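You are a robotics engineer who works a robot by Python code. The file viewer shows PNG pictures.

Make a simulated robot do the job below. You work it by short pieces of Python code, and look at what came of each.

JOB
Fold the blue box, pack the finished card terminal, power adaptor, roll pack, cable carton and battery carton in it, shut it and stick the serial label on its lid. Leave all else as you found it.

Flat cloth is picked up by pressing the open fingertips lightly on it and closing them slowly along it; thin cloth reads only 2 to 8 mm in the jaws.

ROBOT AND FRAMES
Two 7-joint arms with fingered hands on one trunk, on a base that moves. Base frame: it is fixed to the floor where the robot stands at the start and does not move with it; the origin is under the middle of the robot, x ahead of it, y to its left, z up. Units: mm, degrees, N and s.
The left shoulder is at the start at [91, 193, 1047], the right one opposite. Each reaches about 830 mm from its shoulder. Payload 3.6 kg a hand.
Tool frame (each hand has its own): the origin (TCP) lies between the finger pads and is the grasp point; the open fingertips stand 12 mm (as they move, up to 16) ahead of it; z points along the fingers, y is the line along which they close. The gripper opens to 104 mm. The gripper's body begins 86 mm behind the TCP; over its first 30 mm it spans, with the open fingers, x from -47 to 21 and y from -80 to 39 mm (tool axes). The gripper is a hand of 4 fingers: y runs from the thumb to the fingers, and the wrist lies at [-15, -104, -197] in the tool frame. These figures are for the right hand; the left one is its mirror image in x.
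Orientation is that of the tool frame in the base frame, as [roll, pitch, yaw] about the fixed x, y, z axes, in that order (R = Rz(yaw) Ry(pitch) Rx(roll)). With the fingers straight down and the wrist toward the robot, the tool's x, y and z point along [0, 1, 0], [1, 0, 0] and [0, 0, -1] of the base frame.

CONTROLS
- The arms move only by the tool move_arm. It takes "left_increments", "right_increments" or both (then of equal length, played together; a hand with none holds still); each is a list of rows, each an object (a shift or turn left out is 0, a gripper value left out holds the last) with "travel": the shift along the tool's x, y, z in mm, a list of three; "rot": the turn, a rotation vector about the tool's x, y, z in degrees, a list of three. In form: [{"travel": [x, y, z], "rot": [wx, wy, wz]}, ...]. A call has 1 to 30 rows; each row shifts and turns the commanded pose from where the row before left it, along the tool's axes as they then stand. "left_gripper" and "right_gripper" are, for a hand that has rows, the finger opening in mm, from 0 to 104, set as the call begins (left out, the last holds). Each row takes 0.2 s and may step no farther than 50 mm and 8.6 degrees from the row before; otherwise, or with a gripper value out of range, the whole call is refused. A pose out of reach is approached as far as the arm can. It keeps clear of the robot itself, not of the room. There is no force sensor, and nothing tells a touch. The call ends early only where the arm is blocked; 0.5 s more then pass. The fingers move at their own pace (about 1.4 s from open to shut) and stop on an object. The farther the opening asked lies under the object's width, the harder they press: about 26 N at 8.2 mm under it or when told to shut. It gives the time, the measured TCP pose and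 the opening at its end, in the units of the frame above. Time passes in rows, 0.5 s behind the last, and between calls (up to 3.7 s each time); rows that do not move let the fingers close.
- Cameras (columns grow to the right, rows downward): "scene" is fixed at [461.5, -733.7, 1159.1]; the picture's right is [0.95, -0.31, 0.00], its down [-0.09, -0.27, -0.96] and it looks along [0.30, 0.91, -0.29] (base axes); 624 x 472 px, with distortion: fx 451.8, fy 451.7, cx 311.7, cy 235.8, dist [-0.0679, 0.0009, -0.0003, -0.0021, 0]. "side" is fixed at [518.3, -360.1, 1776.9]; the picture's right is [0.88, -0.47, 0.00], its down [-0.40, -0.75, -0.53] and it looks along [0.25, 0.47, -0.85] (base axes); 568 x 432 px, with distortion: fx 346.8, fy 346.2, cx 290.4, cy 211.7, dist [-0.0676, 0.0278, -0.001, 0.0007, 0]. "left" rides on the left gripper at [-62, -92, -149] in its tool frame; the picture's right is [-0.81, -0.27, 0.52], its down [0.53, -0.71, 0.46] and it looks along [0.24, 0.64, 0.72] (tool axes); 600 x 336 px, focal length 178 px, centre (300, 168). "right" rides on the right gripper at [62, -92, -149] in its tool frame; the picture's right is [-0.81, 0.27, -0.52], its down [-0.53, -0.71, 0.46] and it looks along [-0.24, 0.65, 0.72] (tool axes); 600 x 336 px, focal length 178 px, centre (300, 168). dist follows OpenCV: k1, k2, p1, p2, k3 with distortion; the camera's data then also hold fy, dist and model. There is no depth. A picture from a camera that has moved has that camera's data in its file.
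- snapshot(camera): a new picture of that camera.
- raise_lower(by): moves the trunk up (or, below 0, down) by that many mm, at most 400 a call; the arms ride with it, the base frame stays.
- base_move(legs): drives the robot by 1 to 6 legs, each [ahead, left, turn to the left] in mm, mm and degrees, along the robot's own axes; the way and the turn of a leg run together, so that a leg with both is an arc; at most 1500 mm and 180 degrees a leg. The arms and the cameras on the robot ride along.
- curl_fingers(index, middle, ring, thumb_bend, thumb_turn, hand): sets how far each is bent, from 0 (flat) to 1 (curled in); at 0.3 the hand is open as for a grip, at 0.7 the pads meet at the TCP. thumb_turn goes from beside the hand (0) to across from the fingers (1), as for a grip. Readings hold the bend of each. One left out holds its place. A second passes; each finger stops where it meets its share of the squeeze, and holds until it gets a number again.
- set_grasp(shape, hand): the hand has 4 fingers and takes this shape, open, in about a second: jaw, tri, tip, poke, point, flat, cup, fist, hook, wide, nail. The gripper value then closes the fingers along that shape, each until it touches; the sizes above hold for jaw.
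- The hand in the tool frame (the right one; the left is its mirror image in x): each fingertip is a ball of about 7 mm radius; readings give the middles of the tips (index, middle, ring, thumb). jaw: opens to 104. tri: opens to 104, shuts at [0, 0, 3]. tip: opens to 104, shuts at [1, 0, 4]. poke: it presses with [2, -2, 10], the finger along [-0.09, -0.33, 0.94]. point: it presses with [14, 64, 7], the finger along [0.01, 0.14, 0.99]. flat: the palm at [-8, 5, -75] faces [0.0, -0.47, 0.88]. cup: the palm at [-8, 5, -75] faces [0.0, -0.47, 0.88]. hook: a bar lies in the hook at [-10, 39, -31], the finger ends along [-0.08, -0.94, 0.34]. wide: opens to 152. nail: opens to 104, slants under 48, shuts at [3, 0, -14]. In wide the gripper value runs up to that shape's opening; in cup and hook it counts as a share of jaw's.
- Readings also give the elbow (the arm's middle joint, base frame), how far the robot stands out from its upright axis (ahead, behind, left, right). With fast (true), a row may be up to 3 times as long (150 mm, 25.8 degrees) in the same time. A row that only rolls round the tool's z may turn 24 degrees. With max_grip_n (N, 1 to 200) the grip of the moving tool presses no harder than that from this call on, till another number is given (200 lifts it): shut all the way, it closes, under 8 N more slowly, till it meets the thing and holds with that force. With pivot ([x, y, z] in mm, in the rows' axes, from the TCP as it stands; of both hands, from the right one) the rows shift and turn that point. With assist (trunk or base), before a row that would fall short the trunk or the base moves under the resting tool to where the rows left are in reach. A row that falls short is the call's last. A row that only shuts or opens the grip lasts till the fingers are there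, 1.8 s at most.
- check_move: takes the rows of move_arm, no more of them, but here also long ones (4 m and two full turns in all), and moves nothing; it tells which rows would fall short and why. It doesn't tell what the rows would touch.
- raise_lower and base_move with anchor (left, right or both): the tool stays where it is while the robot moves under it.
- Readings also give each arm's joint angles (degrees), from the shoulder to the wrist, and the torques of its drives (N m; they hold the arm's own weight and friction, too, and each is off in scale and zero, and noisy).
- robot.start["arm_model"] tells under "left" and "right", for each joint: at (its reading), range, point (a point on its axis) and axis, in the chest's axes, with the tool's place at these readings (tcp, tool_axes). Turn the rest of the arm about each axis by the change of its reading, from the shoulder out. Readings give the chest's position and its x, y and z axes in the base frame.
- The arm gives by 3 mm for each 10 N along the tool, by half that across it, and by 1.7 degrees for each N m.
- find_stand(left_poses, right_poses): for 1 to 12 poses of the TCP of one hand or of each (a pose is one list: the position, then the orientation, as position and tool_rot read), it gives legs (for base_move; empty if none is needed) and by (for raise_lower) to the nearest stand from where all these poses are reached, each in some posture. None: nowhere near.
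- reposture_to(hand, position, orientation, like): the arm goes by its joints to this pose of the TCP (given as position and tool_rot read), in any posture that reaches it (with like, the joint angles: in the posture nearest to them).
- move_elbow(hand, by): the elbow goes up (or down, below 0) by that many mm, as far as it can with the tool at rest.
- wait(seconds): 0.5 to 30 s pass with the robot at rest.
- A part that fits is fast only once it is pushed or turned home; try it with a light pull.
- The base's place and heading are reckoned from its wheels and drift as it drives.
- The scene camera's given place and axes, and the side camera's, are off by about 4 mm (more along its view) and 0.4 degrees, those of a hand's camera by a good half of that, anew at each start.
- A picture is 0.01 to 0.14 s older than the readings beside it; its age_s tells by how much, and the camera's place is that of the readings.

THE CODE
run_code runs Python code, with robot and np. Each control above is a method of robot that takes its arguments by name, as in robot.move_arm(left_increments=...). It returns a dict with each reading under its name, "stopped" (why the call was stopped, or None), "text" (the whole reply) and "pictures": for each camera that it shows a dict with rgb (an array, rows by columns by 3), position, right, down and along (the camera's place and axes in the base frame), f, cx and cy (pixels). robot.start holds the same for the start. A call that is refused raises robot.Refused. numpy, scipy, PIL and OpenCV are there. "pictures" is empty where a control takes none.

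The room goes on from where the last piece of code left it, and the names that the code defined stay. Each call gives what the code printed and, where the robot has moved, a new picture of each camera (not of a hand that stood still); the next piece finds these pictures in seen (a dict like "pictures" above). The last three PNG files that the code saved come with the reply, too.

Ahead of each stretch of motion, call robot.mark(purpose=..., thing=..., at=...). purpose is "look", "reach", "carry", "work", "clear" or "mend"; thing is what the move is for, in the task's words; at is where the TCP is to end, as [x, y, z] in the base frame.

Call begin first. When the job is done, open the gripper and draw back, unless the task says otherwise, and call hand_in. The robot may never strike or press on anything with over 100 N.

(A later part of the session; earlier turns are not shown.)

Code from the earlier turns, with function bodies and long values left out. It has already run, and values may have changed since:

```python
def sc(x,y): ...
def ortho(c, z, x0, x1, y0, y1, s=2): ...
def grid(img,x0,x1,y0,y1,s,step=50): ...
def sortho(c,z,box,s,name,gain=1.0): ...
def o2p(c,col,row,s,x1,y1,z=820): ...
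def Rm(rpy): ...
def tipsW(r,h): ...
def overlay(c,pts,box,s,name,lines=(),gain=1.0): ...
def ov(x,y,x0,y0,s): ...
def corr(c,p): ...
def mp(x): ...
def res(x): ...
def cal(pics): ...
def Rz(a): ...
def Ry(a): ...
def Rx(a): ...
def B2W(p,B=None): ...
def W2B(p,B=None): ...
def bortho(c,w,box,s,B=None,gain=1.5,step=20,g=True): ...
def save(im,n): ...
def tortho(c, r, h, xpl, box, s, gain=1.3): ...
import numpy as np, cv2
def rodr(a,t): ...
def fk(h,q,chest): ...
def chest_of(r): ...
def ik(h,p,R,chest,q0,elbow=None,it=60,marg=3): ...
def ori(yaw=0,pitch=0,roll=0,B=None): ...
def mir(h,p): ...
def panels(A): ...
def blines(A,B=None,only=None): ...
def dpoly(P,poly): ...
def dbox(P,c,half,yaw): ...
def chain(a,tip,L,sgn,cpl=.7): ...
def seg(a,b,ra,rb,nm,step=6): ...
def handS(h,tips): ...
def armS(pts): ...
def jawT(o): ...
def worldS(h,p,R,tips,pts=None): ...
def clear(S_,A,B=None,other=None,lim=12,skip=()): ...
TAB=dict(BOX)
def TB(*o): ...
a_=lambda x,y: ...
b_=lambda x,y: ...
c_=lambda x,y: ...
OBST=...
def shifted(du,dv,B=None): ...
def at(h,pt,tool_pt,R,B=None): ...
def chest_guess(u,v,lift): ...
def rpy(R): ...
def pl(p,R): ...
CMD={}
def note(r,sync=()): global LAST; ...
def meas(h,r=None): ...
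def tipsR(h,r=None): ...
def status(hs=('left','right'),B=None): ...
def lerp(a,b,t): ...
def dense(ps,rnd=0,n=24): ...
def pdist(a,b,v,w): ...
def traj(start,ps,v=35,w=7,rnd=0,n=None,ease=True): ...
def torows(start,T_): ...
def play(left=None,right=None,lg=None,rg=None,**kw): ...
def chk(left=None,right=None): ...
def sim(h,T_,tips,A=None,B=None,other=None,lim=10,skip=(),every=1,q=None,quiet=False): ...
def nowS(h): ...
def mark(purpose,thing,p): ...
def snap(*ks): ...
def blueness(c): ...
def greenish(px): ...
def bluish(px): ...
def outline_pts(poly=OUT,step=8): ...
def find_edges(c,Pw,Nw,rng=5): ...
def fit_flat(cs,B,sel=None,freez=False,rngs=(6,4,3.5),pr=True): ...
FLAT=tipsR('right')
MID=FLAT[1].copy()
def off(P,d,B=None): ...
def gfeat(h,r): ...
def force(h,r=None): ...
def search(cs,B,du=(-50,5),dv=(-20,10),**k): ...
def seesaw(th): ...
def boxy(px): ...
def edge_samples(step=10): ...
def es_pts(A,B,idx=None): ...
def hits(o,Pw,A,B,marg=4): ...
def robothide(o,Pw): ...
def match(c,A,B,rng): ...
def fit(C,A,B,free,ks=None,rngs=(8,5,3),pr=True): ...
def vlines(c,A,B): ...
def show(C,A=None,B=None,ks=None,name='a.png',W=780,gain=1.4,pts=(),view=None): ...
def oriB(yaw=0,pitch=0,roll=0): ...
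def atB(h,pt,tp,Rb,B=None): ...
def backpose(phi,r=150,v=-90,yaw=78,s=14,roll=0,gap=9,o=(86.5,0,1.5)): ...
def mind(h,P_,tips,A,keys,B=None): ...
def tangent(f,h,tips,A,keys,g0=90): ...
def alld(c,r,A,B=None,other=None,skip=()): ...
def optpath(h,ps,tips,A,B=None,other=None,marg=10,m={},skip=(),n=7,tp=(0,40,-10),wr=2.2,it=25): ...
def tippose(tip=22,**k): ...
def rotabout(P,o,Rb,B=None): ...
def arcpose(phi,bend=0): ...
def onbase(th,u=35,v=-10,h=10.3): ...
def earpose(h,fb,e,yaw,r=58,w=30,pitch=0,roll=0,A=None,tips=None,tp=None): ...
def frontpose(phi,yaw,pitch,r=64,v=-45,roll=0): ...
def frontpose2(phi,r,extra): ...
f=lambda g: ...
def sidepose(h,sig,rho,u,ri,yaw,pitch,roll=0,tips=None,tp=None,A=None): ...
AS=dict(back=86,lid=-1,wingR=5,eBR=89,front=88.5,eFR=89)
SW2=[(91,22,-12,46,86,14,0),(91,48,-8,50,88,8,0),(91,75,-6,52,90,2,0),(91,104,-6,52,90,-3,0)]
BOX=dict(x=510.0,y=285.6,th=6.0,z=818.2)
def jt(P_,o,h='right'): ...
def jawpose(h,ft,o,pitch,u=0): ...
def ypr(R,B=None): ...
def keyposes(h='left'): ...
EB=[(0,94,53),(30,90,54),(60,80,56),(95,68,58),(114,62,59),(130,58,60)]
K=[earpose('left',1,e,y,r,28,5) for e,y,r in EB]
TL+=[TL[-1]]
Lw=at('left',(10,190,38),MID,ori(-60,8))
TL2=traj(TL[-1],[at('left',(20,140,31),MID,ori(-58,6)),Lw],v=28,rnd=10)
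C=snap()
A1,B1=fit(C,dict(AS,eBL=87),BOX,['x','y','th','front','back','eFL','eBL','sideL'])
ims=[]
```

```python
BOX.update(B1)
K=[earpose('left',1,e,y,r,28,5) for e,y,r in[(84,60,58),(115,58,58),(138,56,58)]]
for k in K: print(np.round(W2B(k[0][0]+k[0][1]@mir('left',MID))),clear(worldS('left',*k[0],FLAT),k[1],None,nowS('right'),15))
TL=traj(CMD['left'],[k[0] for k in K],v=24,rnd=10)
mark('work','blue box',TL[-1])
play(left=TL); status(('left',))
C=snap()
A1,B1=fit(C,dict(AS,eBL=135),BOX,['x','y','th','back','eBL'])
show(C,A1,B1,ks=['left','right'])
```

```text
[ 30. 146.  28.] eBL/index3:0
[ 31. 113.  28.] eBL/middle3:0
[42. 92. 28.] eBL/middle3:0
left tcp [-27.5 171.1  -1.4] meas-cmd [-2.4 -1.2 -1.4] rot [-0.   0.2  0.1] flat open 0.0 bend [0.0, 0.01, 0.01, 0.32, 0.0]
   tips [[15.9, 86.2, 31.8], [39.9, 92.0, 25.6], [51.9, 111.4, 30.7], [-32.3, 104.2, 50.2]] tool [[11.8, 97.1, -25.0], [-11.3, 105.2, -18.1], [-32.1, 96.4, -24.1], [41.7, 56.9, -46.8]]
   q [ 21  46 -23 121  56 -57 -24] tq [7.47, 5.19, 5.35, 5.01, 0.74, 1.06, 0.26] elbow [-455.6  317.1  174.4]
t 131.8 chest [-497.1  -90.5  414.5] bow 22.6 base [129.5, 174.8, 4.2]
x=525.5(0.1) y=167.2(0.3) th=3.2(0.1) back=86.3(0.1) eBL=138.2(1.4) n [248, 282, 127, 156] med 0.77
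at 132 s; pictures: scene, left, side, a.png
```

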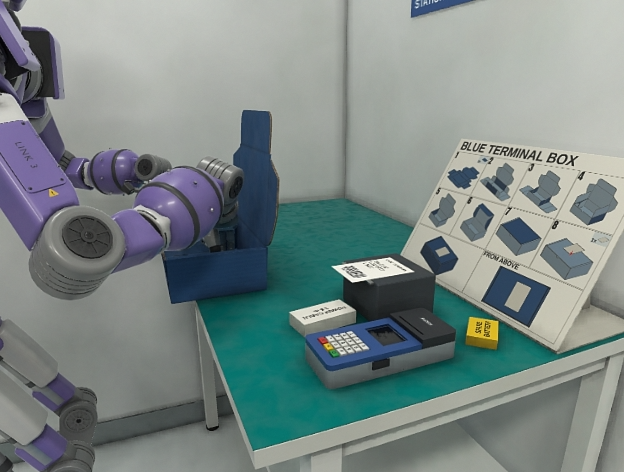

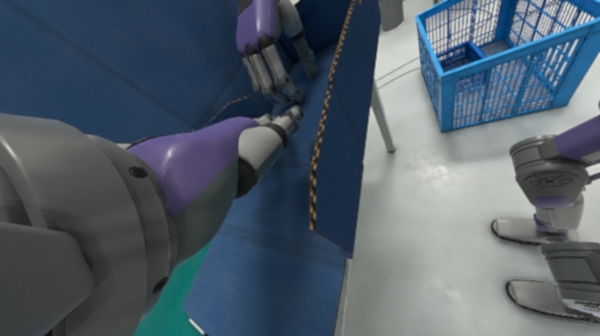

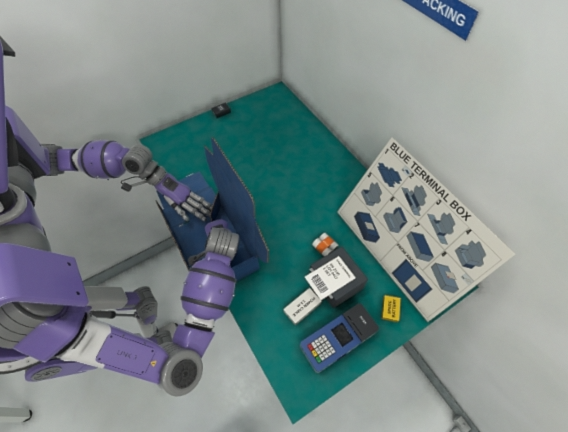

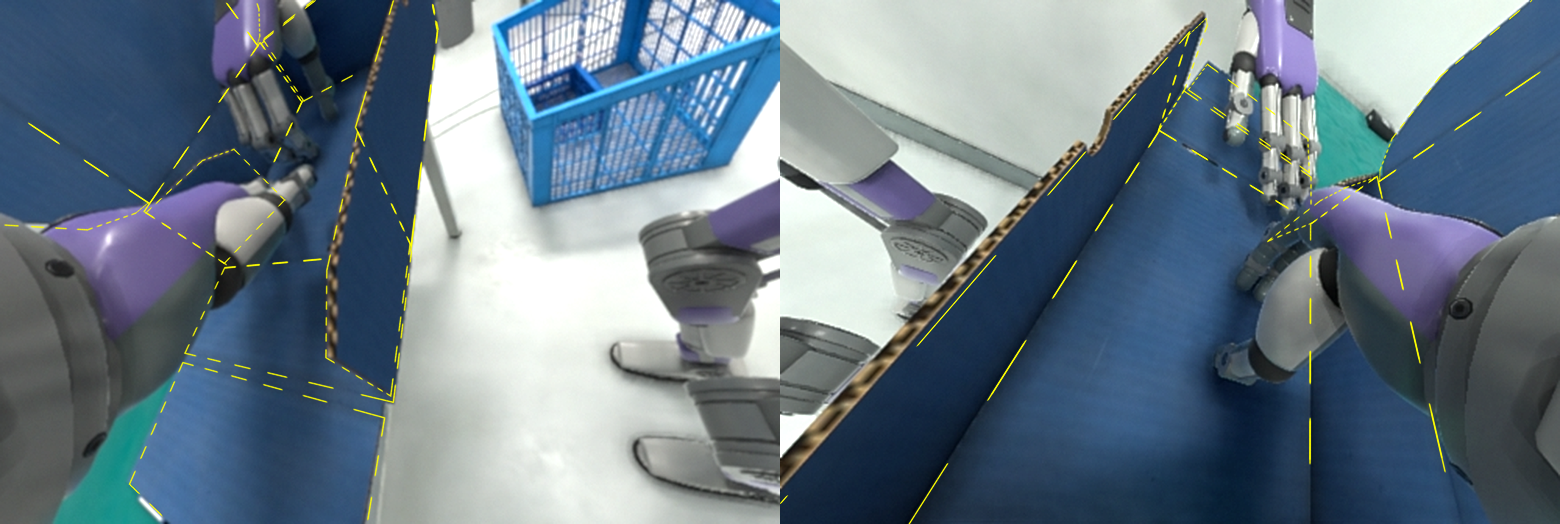

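```python
AS['eBL']=89; AS['front']=87.5
Pf,Af,dd=earpose('left',-1,-12,55,56,24,5)
print(W2B(Pf[0]+Pf[1]@mir('left',MID)))
L1=at('left',(22,150,33),MID,ori(-56,6))
seed=[L1,at('left',(-30,215,45),MID,ori(-56,6)),at('left',(-95,240,35),MID,ori(-55,5)),Pf]
PP=optpath('left',seed,FLAT,dict(AS,eFL=-1.5),other=nowS('right'),marg=13,n=7)
TL=traj(CMD['left'],[L1]+PP,v=30,rnd=10)
for p in TL: print(np.round(W2B(p[0]+p[1]@mir('left',MID))),ypr(p[1]))
sim('left',TL,FLAT,dict(AS,eFL=-1.5),other=nowS('right'),lim=12)
chk(TL)
```

```text
[-124.3  178.3   24. ]
[ 37. 105.  29.] [-56.   5.   0.]
[ 28. 132.  31.] [-56.   6.   0.]
[ 19. 160.  33.] [-56.   6.  -1.]
[  9. 188.  33.] [-54.   8.  -4.]
[ -6. 212.  33.] [-53.   9.  -6.]
[-30. 227.  32.] [-52.   9.  -6.]
[-57. 234.  32.] [-52.  10.  -5.]
[-86. 232.  30.] [-52.  10.  -4.]
[-113.  218.   28.] [-53.   9.  -2.]
[-124.  189.   25.] [-55.   6.  -0.]
[-124.  178.   24.] [-55.   5.   0.]
0 e0 [ 14  28  -5 121  54 -73 -39] eBL/ring3:-9
1 e0 [ 10  29   1 121  59 -74 -44] eBL/middle3:-7
2 e0 [  8  29   8 120  63 -76 -48] 
3 e0 [  5  28  14 117  69 -78 -52] 
4 e0 [  2  27  20 116  73 -80 -55] eFL/thumb3:11
5 e0 [ -3  25  25 117  75 -81 -59] 
6 e0 [ -8  22  30 120  76 -82 -62] 
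7 e0 [-13  19  33 123  77 -82 -66] 
8 e0 [-18  16  33 127  75 -81 -69] 
9 e0 [-22  17  28 133  70 -75 -66] 
10 e0 [-23  19  25 135  67 -73 -63] 
left check: every row is in reach
left fingertips at the last pose, as now bent (base frame): [[367.0, 332.0, 847.0], [390.0, 340.0, 841.0], [402.0, 359.0, 846.0], [319.0, 347.0, 866.0]]
at 132 s; pictures: scene, side
```

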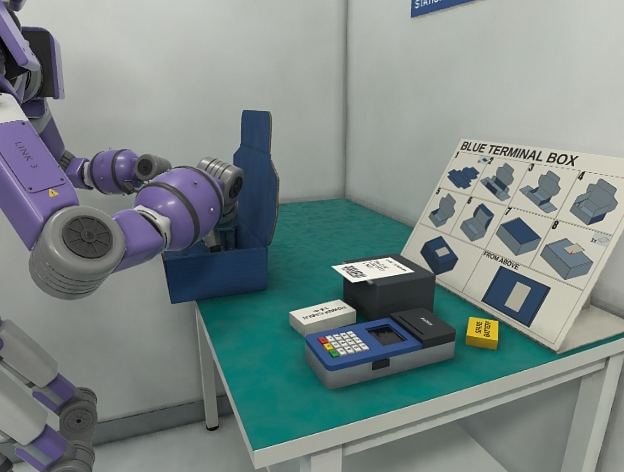

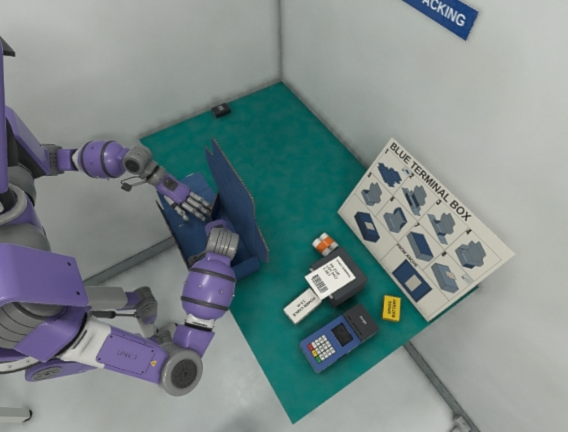

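```python
K=[earpose('left',-1,e,y,r,24,5) for e,y,r in[(0,56,57),(30,63,58),(60,76,58),(95,88,58),(116,93,58),(135,96,57)]]
for k in K: print(np.round(W2B(k[0][0]+k[0][1]@mir('left',MID))),clear(worldS('left',*k[0],FLAT),k[1],None,nowS('right'),15))
TL2=traj(TL[-1],[k[0] for k in K],v=21,w=5.5,rnd=10)
mark('reach','blue box',TL[-1]); play(left=TL); status(('left',))
C=snap(); A1,B1=fit(C,AS,BOX,['x','y','th','front','back','eBL','eFL'])
if abs(A1['eFL'])<8 and abs(B1['th']-BOX['th'])<1:
    mark('work','blue box',TL2[-1]); play(left=TL2); status(('left',))
    C=snap(); A1,B1=fit(C,dict(A1,eFL=133),BOX,['x','y','th','front','back','eBL','eFL'])
show(C,A1,B1)
```

```text
[-110.  186.   24.] eFL/ring3:0
[-70. 186.  24.] eFL/ring3:0 sideL/middle3:14
[-41. 166.  24.] eFL/middle3:0 sideL/middle3:14
[-28. 133.  24.] eFL/middle3:0 eBL/ring3:8 sideL/middle3:14 base/middle3:14
[-31. 112.  24.] eFL/middle3:0 eBL/ring2:5 base/middle3:14
[-38.  98.  24.] eFL/index3:0 eBL/ring2:9 base/middle3:14
left tcp [-193.   256.5   -3.8] meas-cmd [-0.6 -1.1  0.2] rot [-0.1  0.   0. ] flat open 0.0 bend [0.0, 0.0, 0.01, 0.32, 0.0]
   tips [[-148.4, 172.4, 29.8], [-125.2, 177.5, 25.6], [-112.8, 198.1, 28.7], [-197.0, 189.6, 47.9]] tool [[11.8, 97.1, -25.0], [-10.2, 105.8, -20.1], [-32.1, 96.4, -24.1], [41.7, 56.9, -46.8]]
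   q [-39  52  16 135  71 -38 -48] tq [-1.19, 3.29, 4.43, 4.29, 0.6, 0.58, 0.32] elbow [-627.2  356.3  293.2]
t 134.6 chest [-495.8  -89.3  415.3] bow 22.4 base [129.5, 174.8, 4.2]
x=525.9(0.1) y=166.0(0.4) th=3.0(0.1) front=87.3(0.1) back=86.4(0.1) eBL=84.8(1.0) eFL=-1.8(0.4) n [240, 321, 150, 185] med 0.69
left tcp [-39.1 202.4  -3.6] meas-cmd [-1.9  0.3  0.4] rot [-0.2  0.2  0. ] flat open 96.0 bend [0.01, 0.0, 0.0, 0.32, 0.0]
   tips [[-59.1, 110.2, 29.0], [-38.6, 98.3, 25.2], [-17.7, 104.1, 28.2], [-85.9, 154.5, 48.3]] tool [[10.4, 96.3, -23.9], [-11.3, 105.6, -19.3], [-31.4, 98.0, -23.1], [41.7, 56.9, -46.8]]
   q [ 35  47 -29 104  87 -76 -72] tq [8.21, 4.83, 5.09, 4.62, 1.29, 0.37, 0.31] elbow [-400.8  322.9  196.1]
t 137.2 chest [-495.7  -89.1  415.3] bow 22.4 base [129.5, 174.8, 4.2]
x=526.2(0.2) y=167.3(0.2) th=3.0(0.0) front=87.2(0.1) back=86.4(0.1) eBL=86.0(1.2) eFL=139.2(0.6) n [240, 297, 124, 154] med 0.73
at 137 s; pictures: scene, left, side, a.png
```

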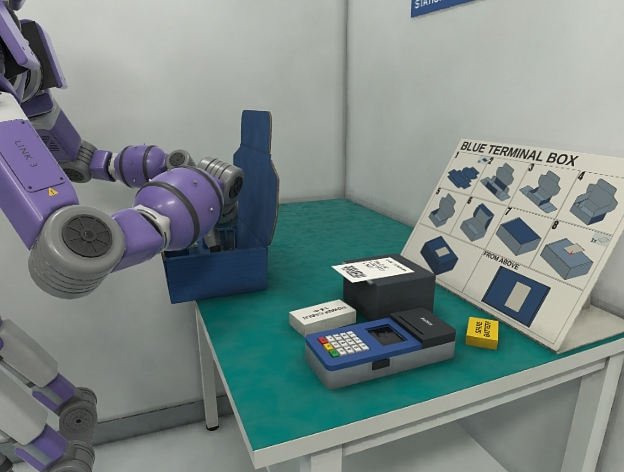

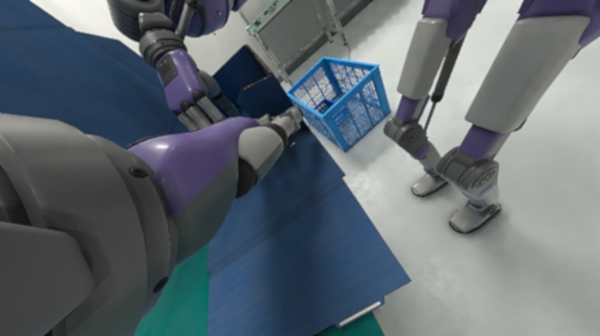

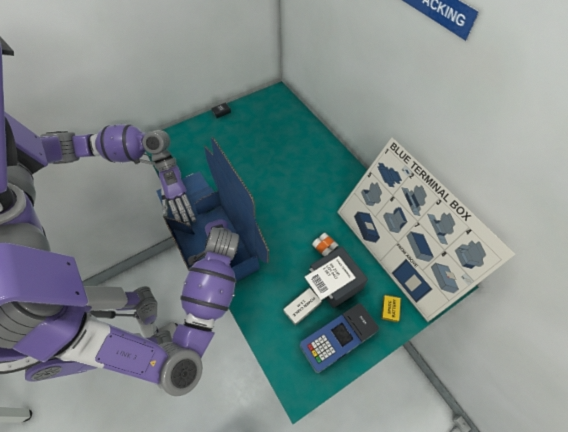

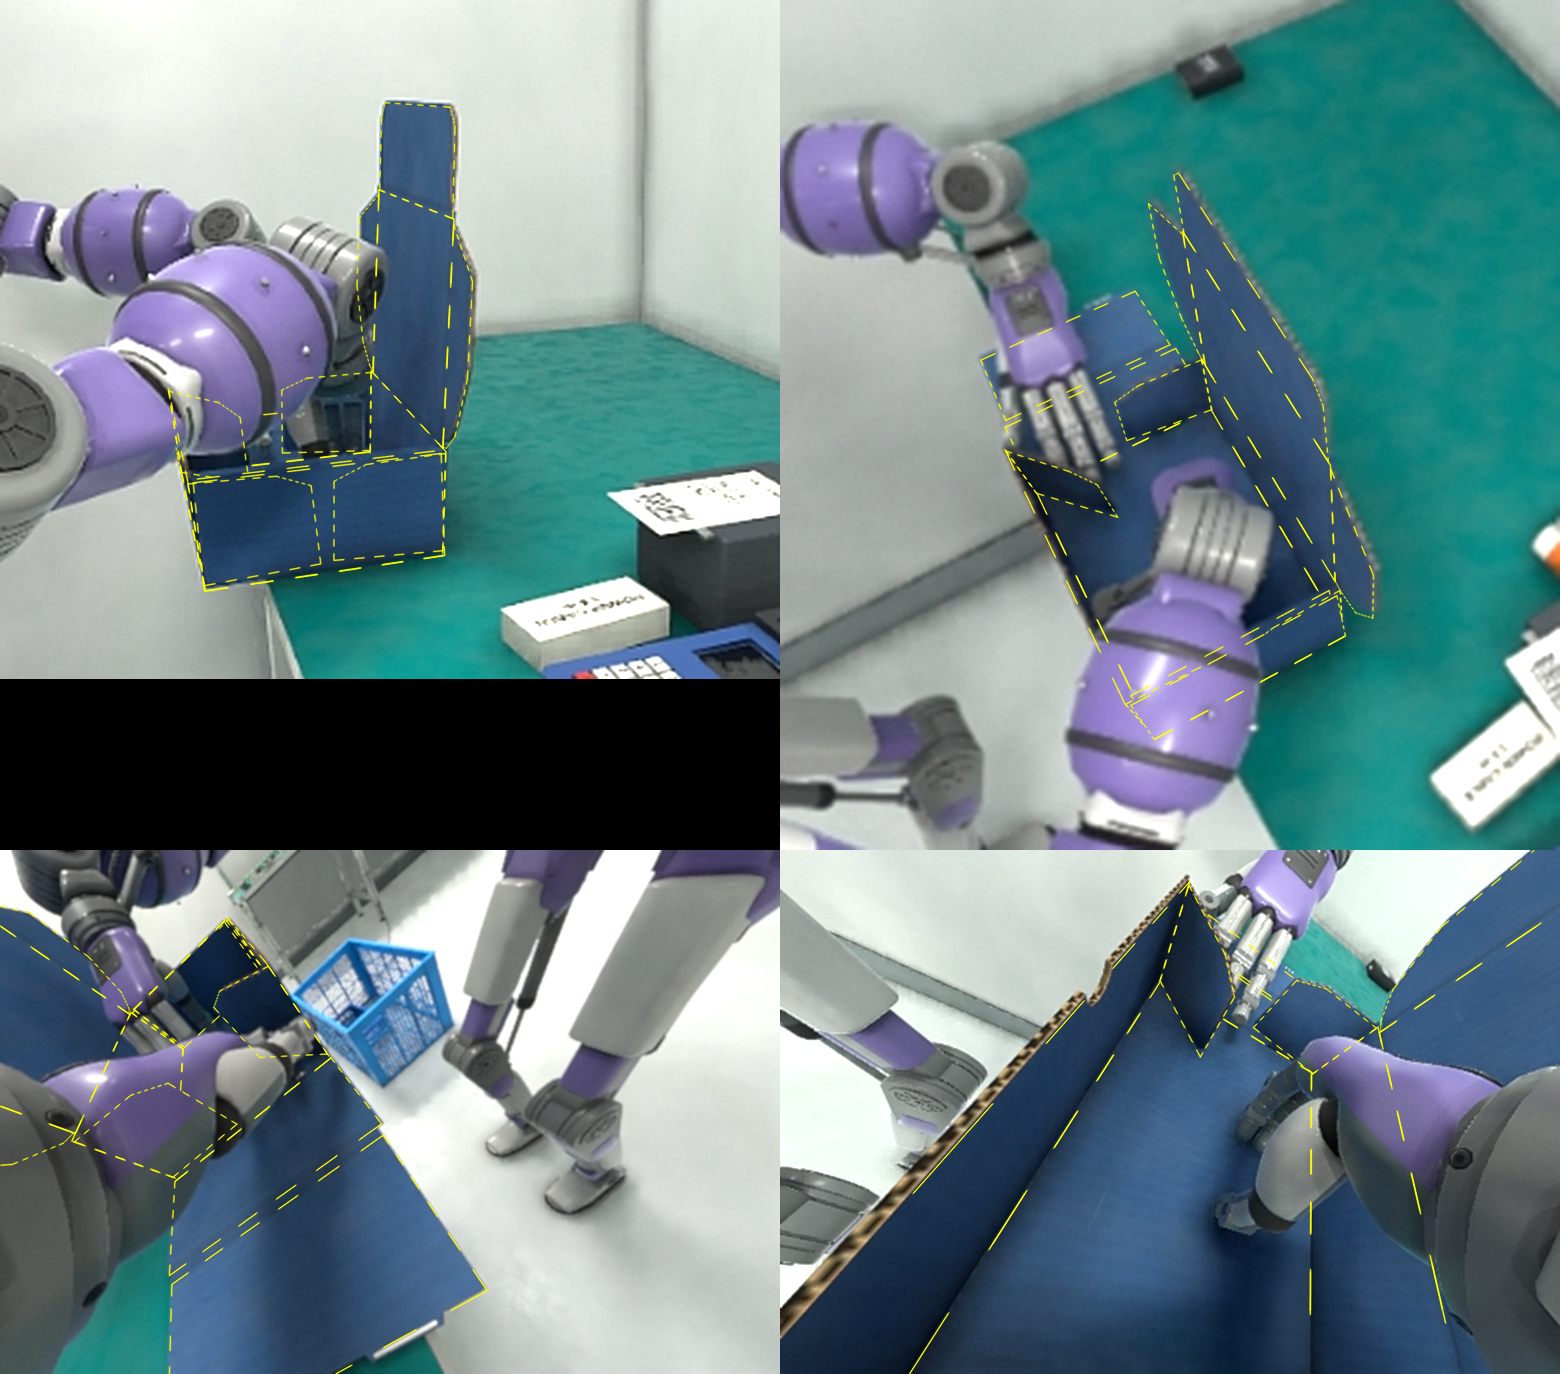

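```python
BOX.update(B1); AS.update(eBL=86,eFL=87,front=87.3,back=86.4)
SWL=[(-6,0,-78,30,54,42,5),(4,0,-77,30,54,40,5),(14,0,-66,30,58,37,3),(30,0,-44,30,66,30,0),(50,0,-28,32,76,24,0),(70,0,-20,36,82,22,0),(89,0,-18,44,84,20,0)]
KS=[sidepose('left',*s_) for s_ in SWL]
P0_=KS[0][0]; print(W2B(P0_[0]+P0_[1]@mir('left',MID)))
L1=at('left',(-34,150,30),MID,ori(-92,6))
seed=[L1,at('left',(-60,205,40),MID,ori(-76,16)),at('left',(-125,245,15),MID,ori(-62,30)),at('left',(-112,250,-22),MID,ori(-56,40,-4)),P0_]
PP=optpath('left',seed,FLAT,AS,other=nowS('right'),marg=12,m=dict(innerL=8,table=8),n=8)
TL=traj(CMD['left'],[L1]+PP,v=30,w=6.5,rnd=10)
for p in TL: print(np.round(W2B(p[0]+p[1]@mir('left',MID))),ypr(p[1]))
q=sim('left',TL,FLAT,AS,other=nowS('right'),lim=12)
for k in KS: q=sim('left',[k[0]],FLAT,k[1],other=nowS('right'),lim=45,skip=('base','front','eFL','sideL','innerL','eBL'),q=q)
chk(TL)
edge=[B2W(np.array([[-184,v,-1.8] for v in(0,400)]),TAB)]
overlay(C['left'],[],(200,200,450,336),5,'b.png',edge+blines(AS,BOX,['innerL']),1.5)
```

```text
[-78.  248.4 -19.9]
[-37. 111.  26.] [-95.   5.   0.]
[-35. 140.  29.] [-93.   6.   0.]
[-46. 160.  29.] [-89.   9.   1.]
[-62. 174.  28.] [-86.  14.   3.]
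[-79. 188.  26.] [-82.  19.   5.]
[-95. 201.  22.] [-78.  24.   6.]
[-110.  213.   14.] [-74.  29.   6.]
[-117.  223.    3.] [-69.  33.   5.]
[-113.  232.   -8.] [-65.  36.   3.]
[-101.  239.  -15.] [-60.  39.  -0.]
[-84. 246. -19.] [-56.  41.  -4.]
[-78. 248. -20.] [-54.  42.  -5.]
0 e0 [ 27  29  -5 104  72 -97 -77] eFL/middle2:-9 eBL/ring2:10
1 e0 [ 25  30   0 103  74 -98 -79] eFL/middle3:-1
2 e0 [ 19  30   7 103  78 -96 -83] 
3 e0 [ 12  30  12 103  83 -93 -88] 
4 e0 [  6  28  17 101  87 -91 -94] 
5 e0 [   1   27   21   98   93  -89 -101] 
6 e0 [  -3   25   23   94   98  -87 -107] innerL/ring3:8
7 e0 [  -5   25   23   88  104  -85 -113] innerL/ring3:8
8 e0 [  -5   25   21   82  109  -83 -115] innerL/ring3:8
9 e0 [  -4   26   18   78  115  -80 -116] innerL/ring3:9
10 e0 [  -3   26   15   74  120  -76 -116] innerL/middle3:11
11 e0 [  -3   27   13   73  123  -75 -116] table/ring3:7
0 e0 [  -3   27   13   73  123  -75 -117] table/ring3:7
0 e0 [  -6   26   18   81  118  -74 -109] table/ring3:6
0 e0 [  -4   26   22   87  110  -78 -103] table/ring3:12 wallL/wrist:38
0 e0 [  3  27  24  94  99 -86 -92] wallL/wrist:35 table/index3:45
0 e0 [ 13  31  21  99  94 -94 -82] 
0 e0 [ 19  32  15 102  93 -97 -76] 
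0 e0 [ 22  32  10 109  91 -96 -68] 
left check: every row is in reach
left fingertips at the last pose, as now bent (base frame): [[410.0, 407.0, 797.0], [434.0, 413.0, 799.0], [445.0, 432.0, 794.0], [358.0, 422.0, 791.0]]
at 137 s; pictures: scene, side, b.png
```

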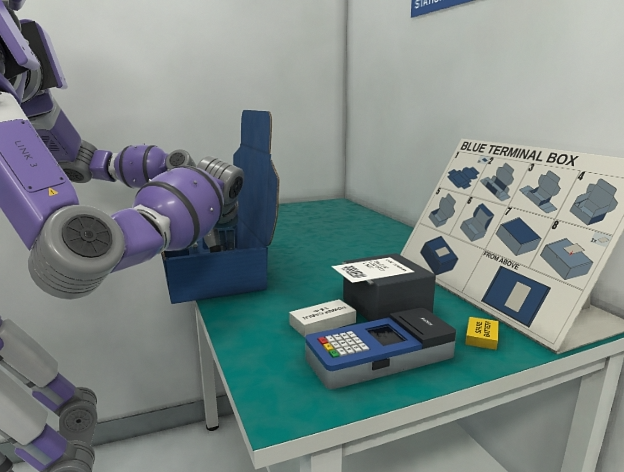

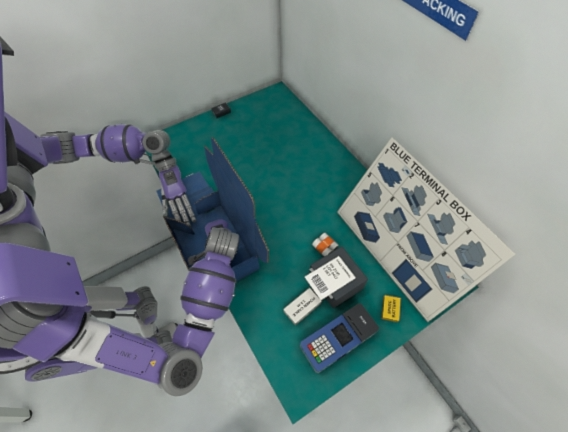

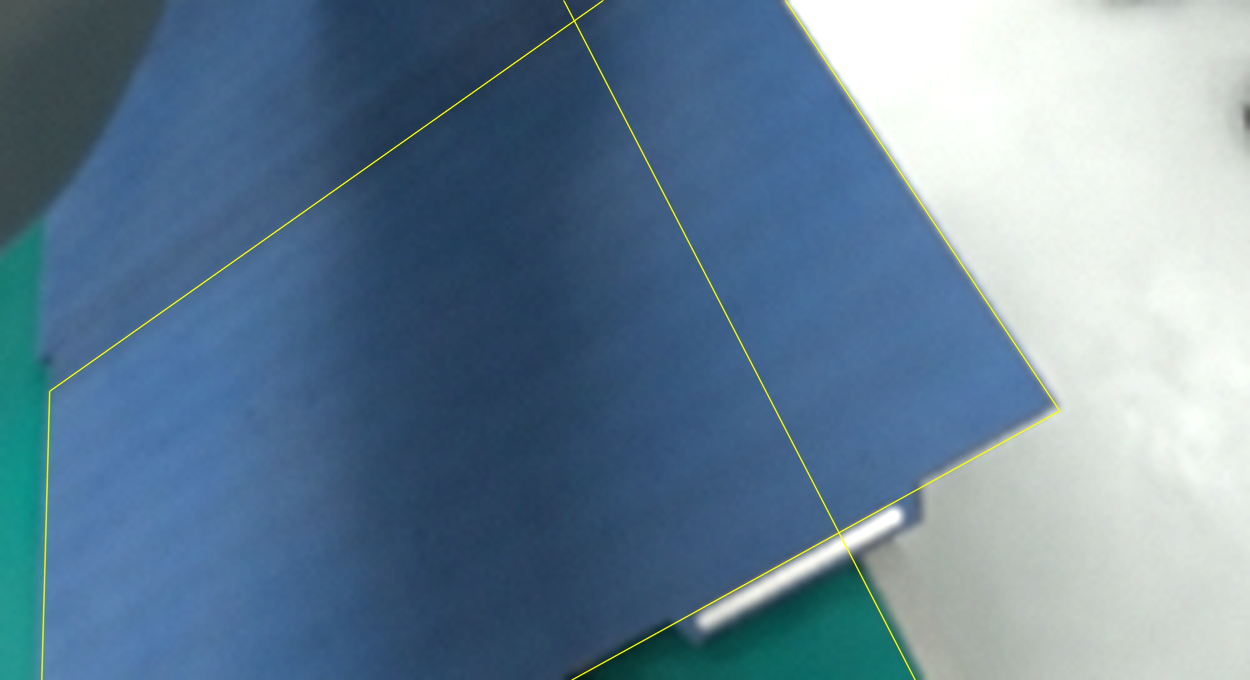

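```python
mark('reach','blue box',TL[-1]); play(left=TL); status()
C=snap(); A1,B1=fit(C,AS,BOX,['x','y','th','front','back','eBL','eFL','sideL'])
show(C,A1,B1)
```

```text
left tcp [-134.4  291.9 -104.4] meas-cmd [-3.1  0.3 -0.7] rot [-0.2  0.4  0.1] flat open 96.0 bend [0.0, 0.0, 0.0, 0.32, 0.0]
   tips [[-105.2, 245.5, -21.4], [-80.1, 250.2, -21.0], [-68.8, 269.8, -25.0], [-155.8, 262.5, -28.0]] tool [[11.6, 95.6, -24.7], [-11.3, 105.6, -19.3], [-32.3, 97.3, -23.9], [41.7, 56.9, -46.8]]
   q [  -4   34    4   73  134  -69 -121] tq [0.43, 6.96, 4.52, 3.66, 1.06, -0.41, 0.35] elbow [-568.2  276.5  161.4]
right tcp [ 15.4 -13.8  16. ] meas-cmd [1.3 0.3 9.5] rot [-0.2 -0.2 -0. ] jaw open 42.8 bend [0.56, 0.55, 0.54, 0.53, 1.0]
   tips [[14.5, 12.8, 13.4], [31.2, 10.9, 13.6], [47.5, 9.5, 16.1], [10.7, -43.4, 13.0]] tool [[5.4, 26.0, 2.5], [-11.3, 27.0, 2.3], [-27.6, 28.4, -0.1], [-0.3, -30.0, 3.1]]
   q [ 47  32 -40 108  61 -73 -35] tq [1.72, 3.91, 0.14, -2.03, -1.02, -0.56, -0.29] elbow [-345.  -429.8  163.2]
t 140.0 chest [-496.4  -89.9  413.8] bow 22.5 base [129.5, 174.8, 4.2]
x=525.8(0.1) y=165.7(0.5) th=3.1(0.1) front=87.4(0.1) back=86.3(0.1) eBL=88.0(1.5) eFL=89.1(1.6) sideL=2.1(0.3) n [237, 324, 177, 182] med 0.72
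at 140 s; pictures: scene, left, side, a.png
```

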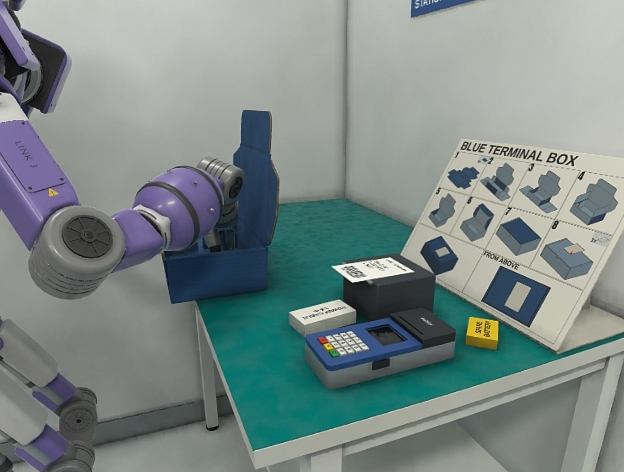

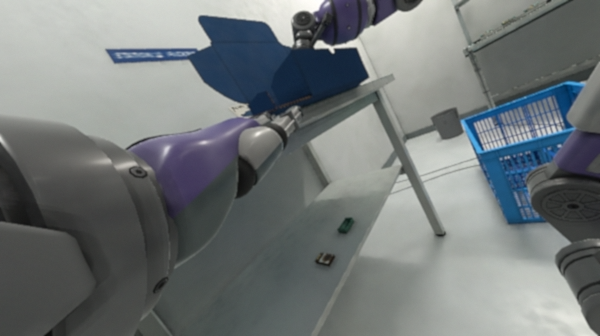

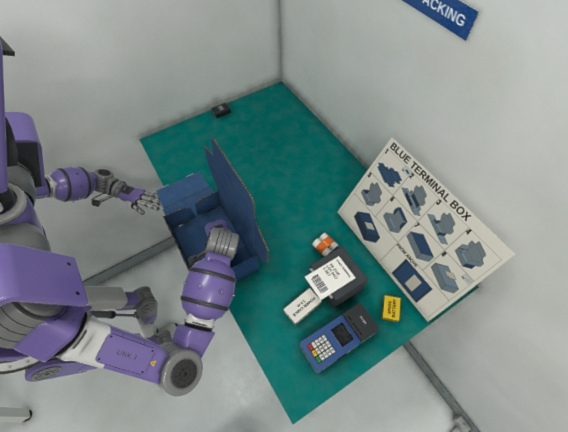

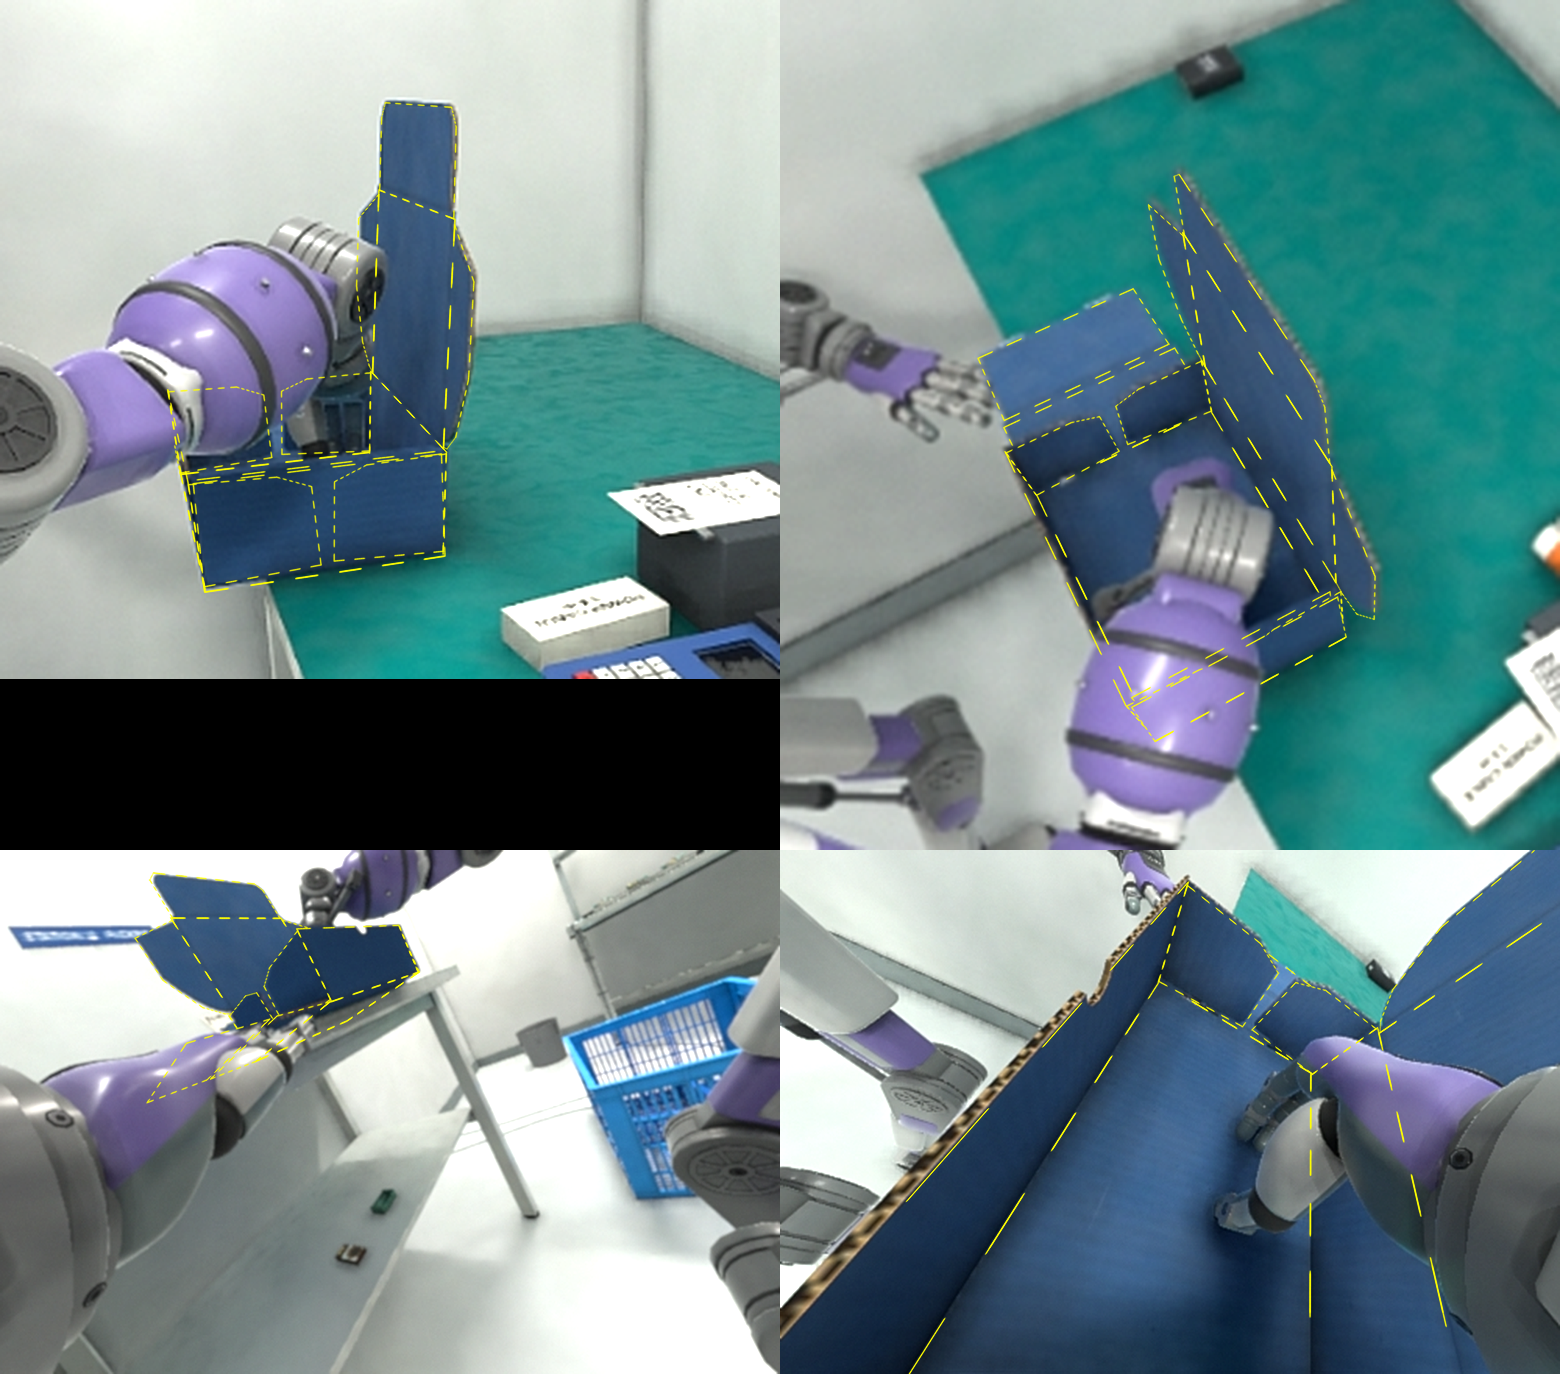

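```python
AS.update(eBL=88,eFL=89)
KS=[sidepose('left',s_[0],s_[1],s_[2]+3,*s_[3:]) for s_ in SWL[1:]]
TL=traj(CMD['left'],[k[0] for k in KS],v=19,w=5,rnd=10); print(len(TL))
sim('left',TL,FLAT,None,other=nowS('right'),lim=30,every=2)
mark('work','blue box',TL[-1]); play(left=TL); status()
C=snap(); A1,B1=fit(C,dict(AS,sideL=86,rollL=6),BOX,['x','y','th','front','back','sideL','rollL'])
show(C,A1,B1)
```

```text
14
0 e0 [  -4   28   14   77  123  -73 -114] table/ring3:5
2 e0 [  -4   26   21   86  112  -77 -103] table/ring3:8
4 e0 [  1  27  24  92 103 -83 -95] 
6 e0 [  7  29  23  96  97 -89 -88] 
8 e0 [ 14  31  20  99  94 -94 -81] 
10 e0 [ 20  32  15 102  93 -97 -76] 
12 e0 [ 23  32  10 107  91 -96 -70] 
13 e0 [ 23  32   9 108  91 -96 -68] 
left tcp [-37.6 237.   78.3] meas-cmd [-2.6  1.7 -0.6] rot [-0.4  0.1  0. ] flat open 0.1 bend [0.0, 0.0, 0.0, 0.32, 0.0]
   tips [[-40.7, 153.9, 135.2], [-15.5, 144.9, 134.1], [3.4, 158.0, 134.6], [-75.0, 195.8, 142.1]] tool [[12.0, 97.0, -24.6], [-12.2, 107.5, -19.6], [-32.3, 97.3, -23.9], [41.7, 56.9, -46.8]]
   q [ 24  61 -15 109 113 -66 -75] tq [7.07, 9.28, 7.07, 3.35, 1.3, 0.3, 0.24] elbow [-442.2  370.2  247.8]
right tcp [ 15.6 -13.8  16. ] meas-cmd [1.5 0.3 9.5] rot [-0.2 -0.2 -0. ] jaw open 42.9 bend [0.56, 0.55, 0.54, 0.53, 1.0]
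   tips [[14.7, 12.8, 13.4], [31.4, 10.9, 13.6], [47.7, 9.5, 16.1], [10.9, -43.4, 13.0]] tool [[5.4, 26.0, 2.5], [-11.3, 27.0, 2.3], [-27.6, 28.4, -0.1], [-0.3, -30.0, 3.1]]
   q [ 47  32 -40 108  61 -73 -35] tq [1.54, 3.9, -0.4, -1.94, -1.0, -0.58, -0.23] elbow [-340.7 -429.9  163.6]
t 143.2 chest [-496.3  -89.8  413.6] bow 22.5 base [129.5, 174.8, 4.2]
x=525.7(0.1) y=167.8(0.5) th=3.1(0.1) front=87.4(0.1) back=86.3(0.1) sideL=94.0(0.8) rollL=-7.8(1.8) n [238, 316, 221, 181] med 0.78
at 143 s; pictures: scene, left, side, a.png
```

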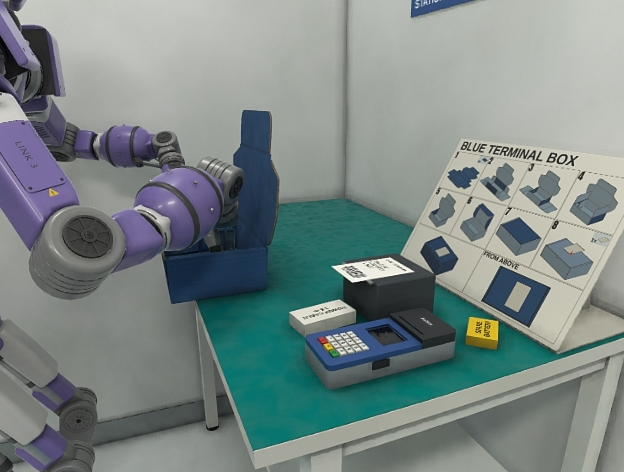

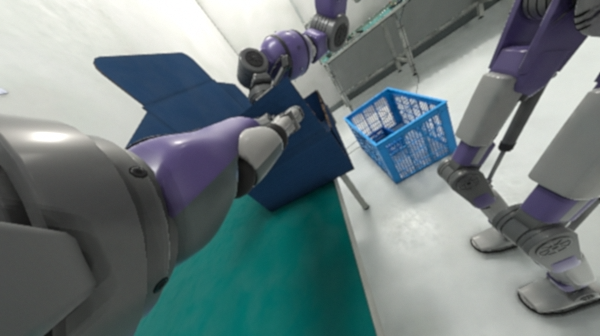

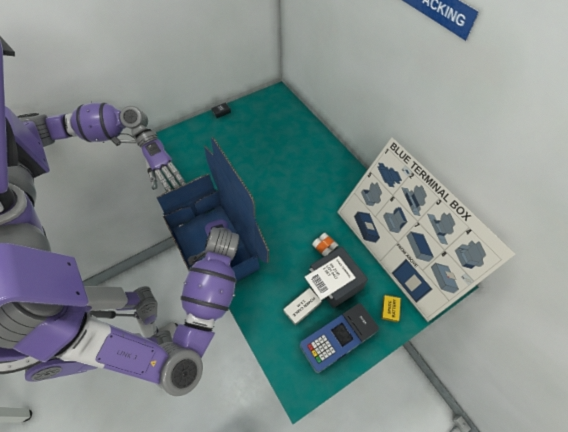

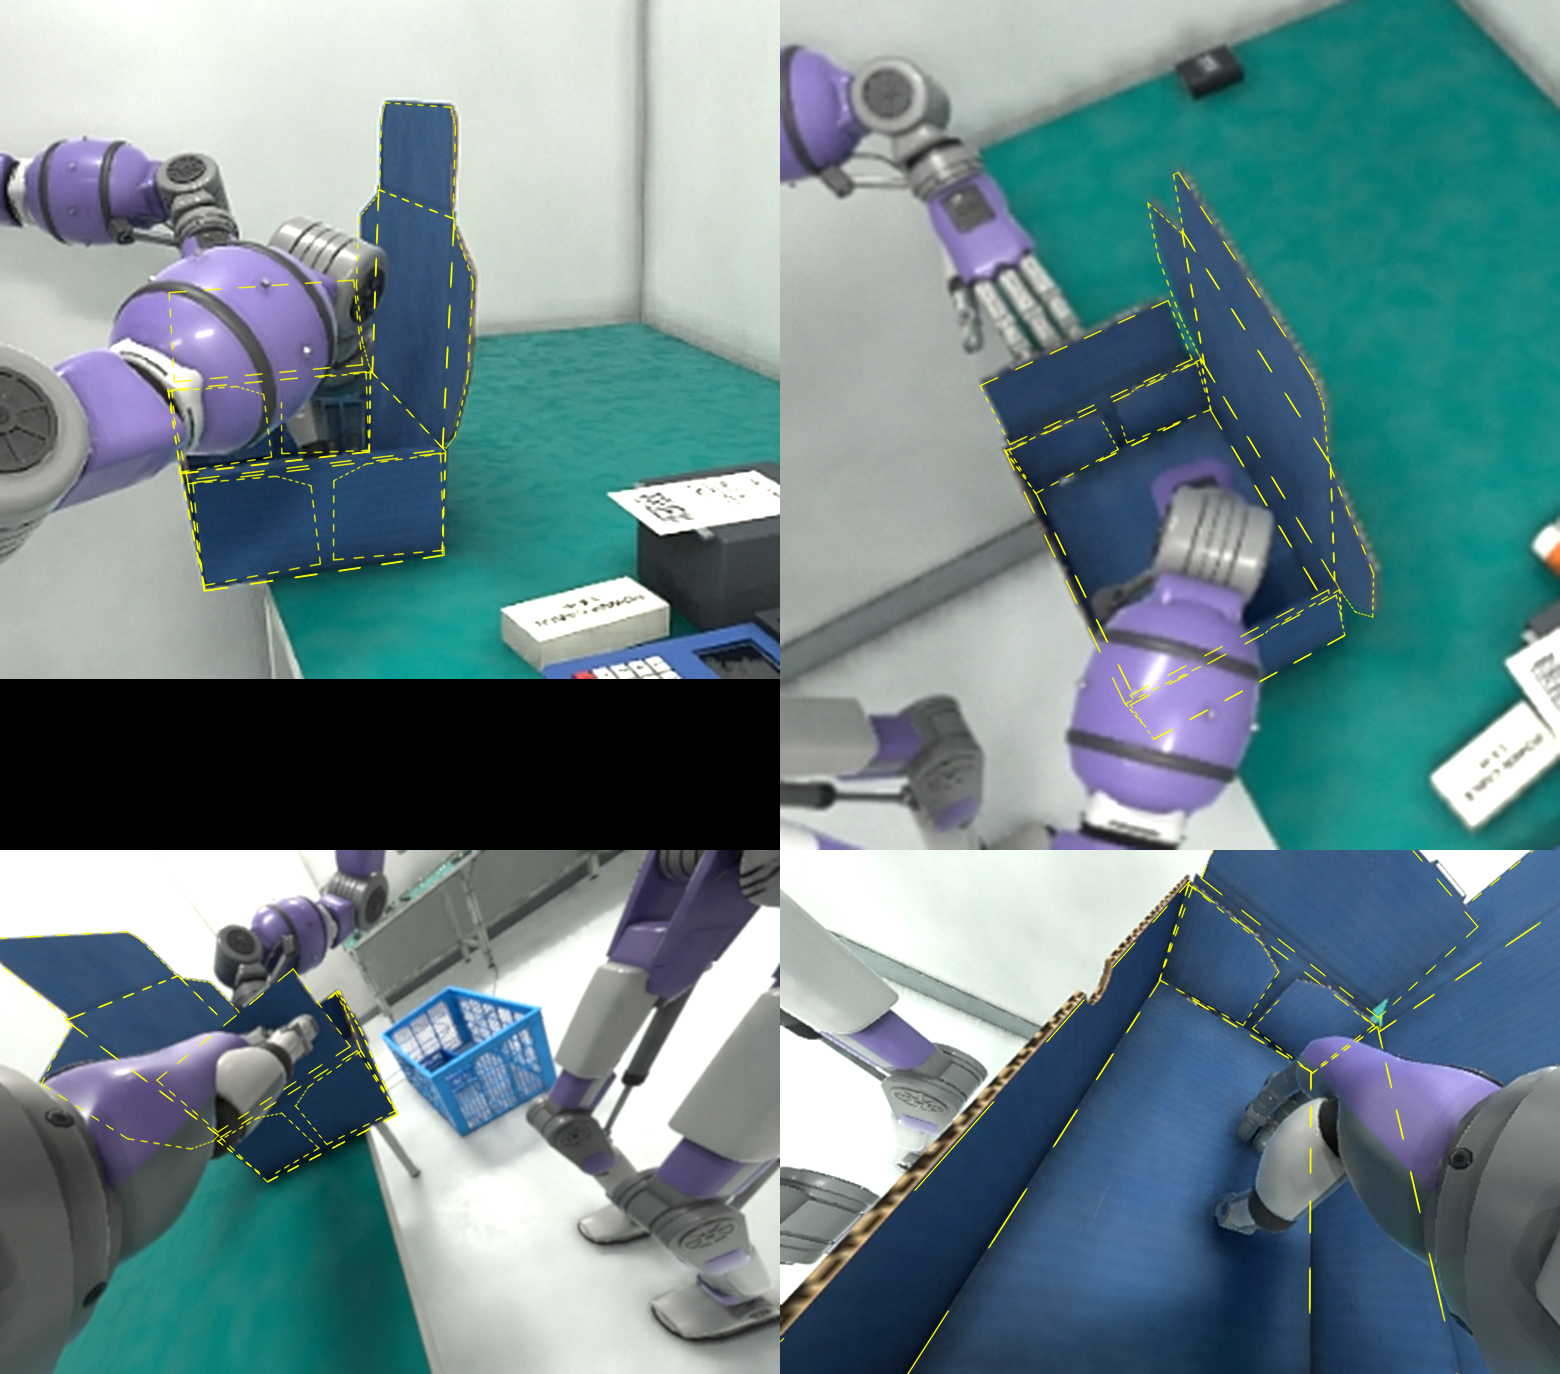

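```python
AS.update(sideL=90)
SR=nowS('right')
for rho in(70,90,104,120,135,150): print(rho,clear(SR,dict(AS,rollL=rho),None,None,40,skip=[k for k in list(panels(AS))+list(OBST) if k!='innerL']))
KS=[sidepose('left',*s_) for s_ in SW2]
KP=[off(k[0],[2,0,-4]) for k in KS]
TL=traj(CMD['left'],KP,v=16,w=5,rnd=10); print(len(TL))
for p in KP: print(np.round(W2B(p[0]+p[1]@mir('left',MID))))
sim('left',TL,FLAT,dict(AS,rollL=104),other=SR,lim=20,every=2,skip=('innerL','sideL'))
```

```text
70 innerL/palm:33
90 innerL/middle1:17
104 innerL/middle1:11
120 innerL/middle1:13
135 innerL/middle2:30
150 
7
[-10. 120. 131.]
[ -6.  96. 124.]
[ -4.  78. 105.]
[-4. 73. 77.]
0 e0 [ 25  32   8 110  89 -96 -66] 
2 e0 [ 32  31   0 113  81 -99 -59] 
4 e0 [  37   28   -8  114   72 -102  -56] 
6 e0 [  37   27  -11  114   66 -104  -56]
at 143 s; pictures: none, as the robot has not moved
```

```python
mark('work','blue box',TL[-1]); play(left=TL); status()
C=snap(); A1,B1=fit(C,dict(AS,rollL=104),BOX,['x','y','th','front','back','sideL','rollL'])
show(C,A1,B1)
```

```text
left tcp [-15.7 180.4  64.1] meas-cmd [-1.4  0.5  0. ] rot [-0.6 -0.1 -0.3] flat open 0.1 bend [0.0, 0.0, 0.0, 0.32, 0.0]
   tips [[-28.2, 82.5, 84.6], [-4.8, 73.2, 81.1], [16.1, 82.0, 84.0], [-57.7, 121.8, 108.4]] tool [[12.0, 97.0, -24.6], [-11.4, 106.3, -21.5], [-32.3, 97.3, -23.9], [41.7, 56.9, -46.8]]
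   q [ 49  50 -37 114  82 -78 -49] tq [10.14, 4.33, 5.85, 2.96, 0.47, 0.36, 0.31] elbow [-356.1  331.6  224.6]
right tcp [ 15.6 -13.6  16. ] meas-cmd [1.5 0.5 9.5] rot [-0.2 -0.2 -0. ] jaw open 42.6 bend [0.56, 0.55, 0.54, 0.53, 1.0]
   tips [[14.6, 13.0, 13.4], [31.3, 11.1, 13.6], [47.6, 9.7, 16.1], [10.8, -43.2, 13.0]] tool [[5.4, 26.0, 2.5], [-11.3, 27.0, 2.3], [-27.6, 28.4, -0.1], [-0.3, -30.0, 3.1]]
   q [ 47  32 -40 108  61 -73 -35] tq [1.53, 3.53, 0.19, -2.17, -1.05, -0.76, -0.29] elbow [-340.7 -429.9  163.6]
t 145.1 chest [-496.4  -89.8  413.6] bow 22.5 base [129.5, 174.8, 4.2]
x=525.7(0.1) y=168.2(0.4) th=3.1(0.1) front=87.5(0.2) back=86.3(0.1) sideL=89.4(0.8) rollL=104.4(1.5) n [239, 265, 173, 135] med 0.70
at 145 s; pictures: scene, left, side, a.png
```

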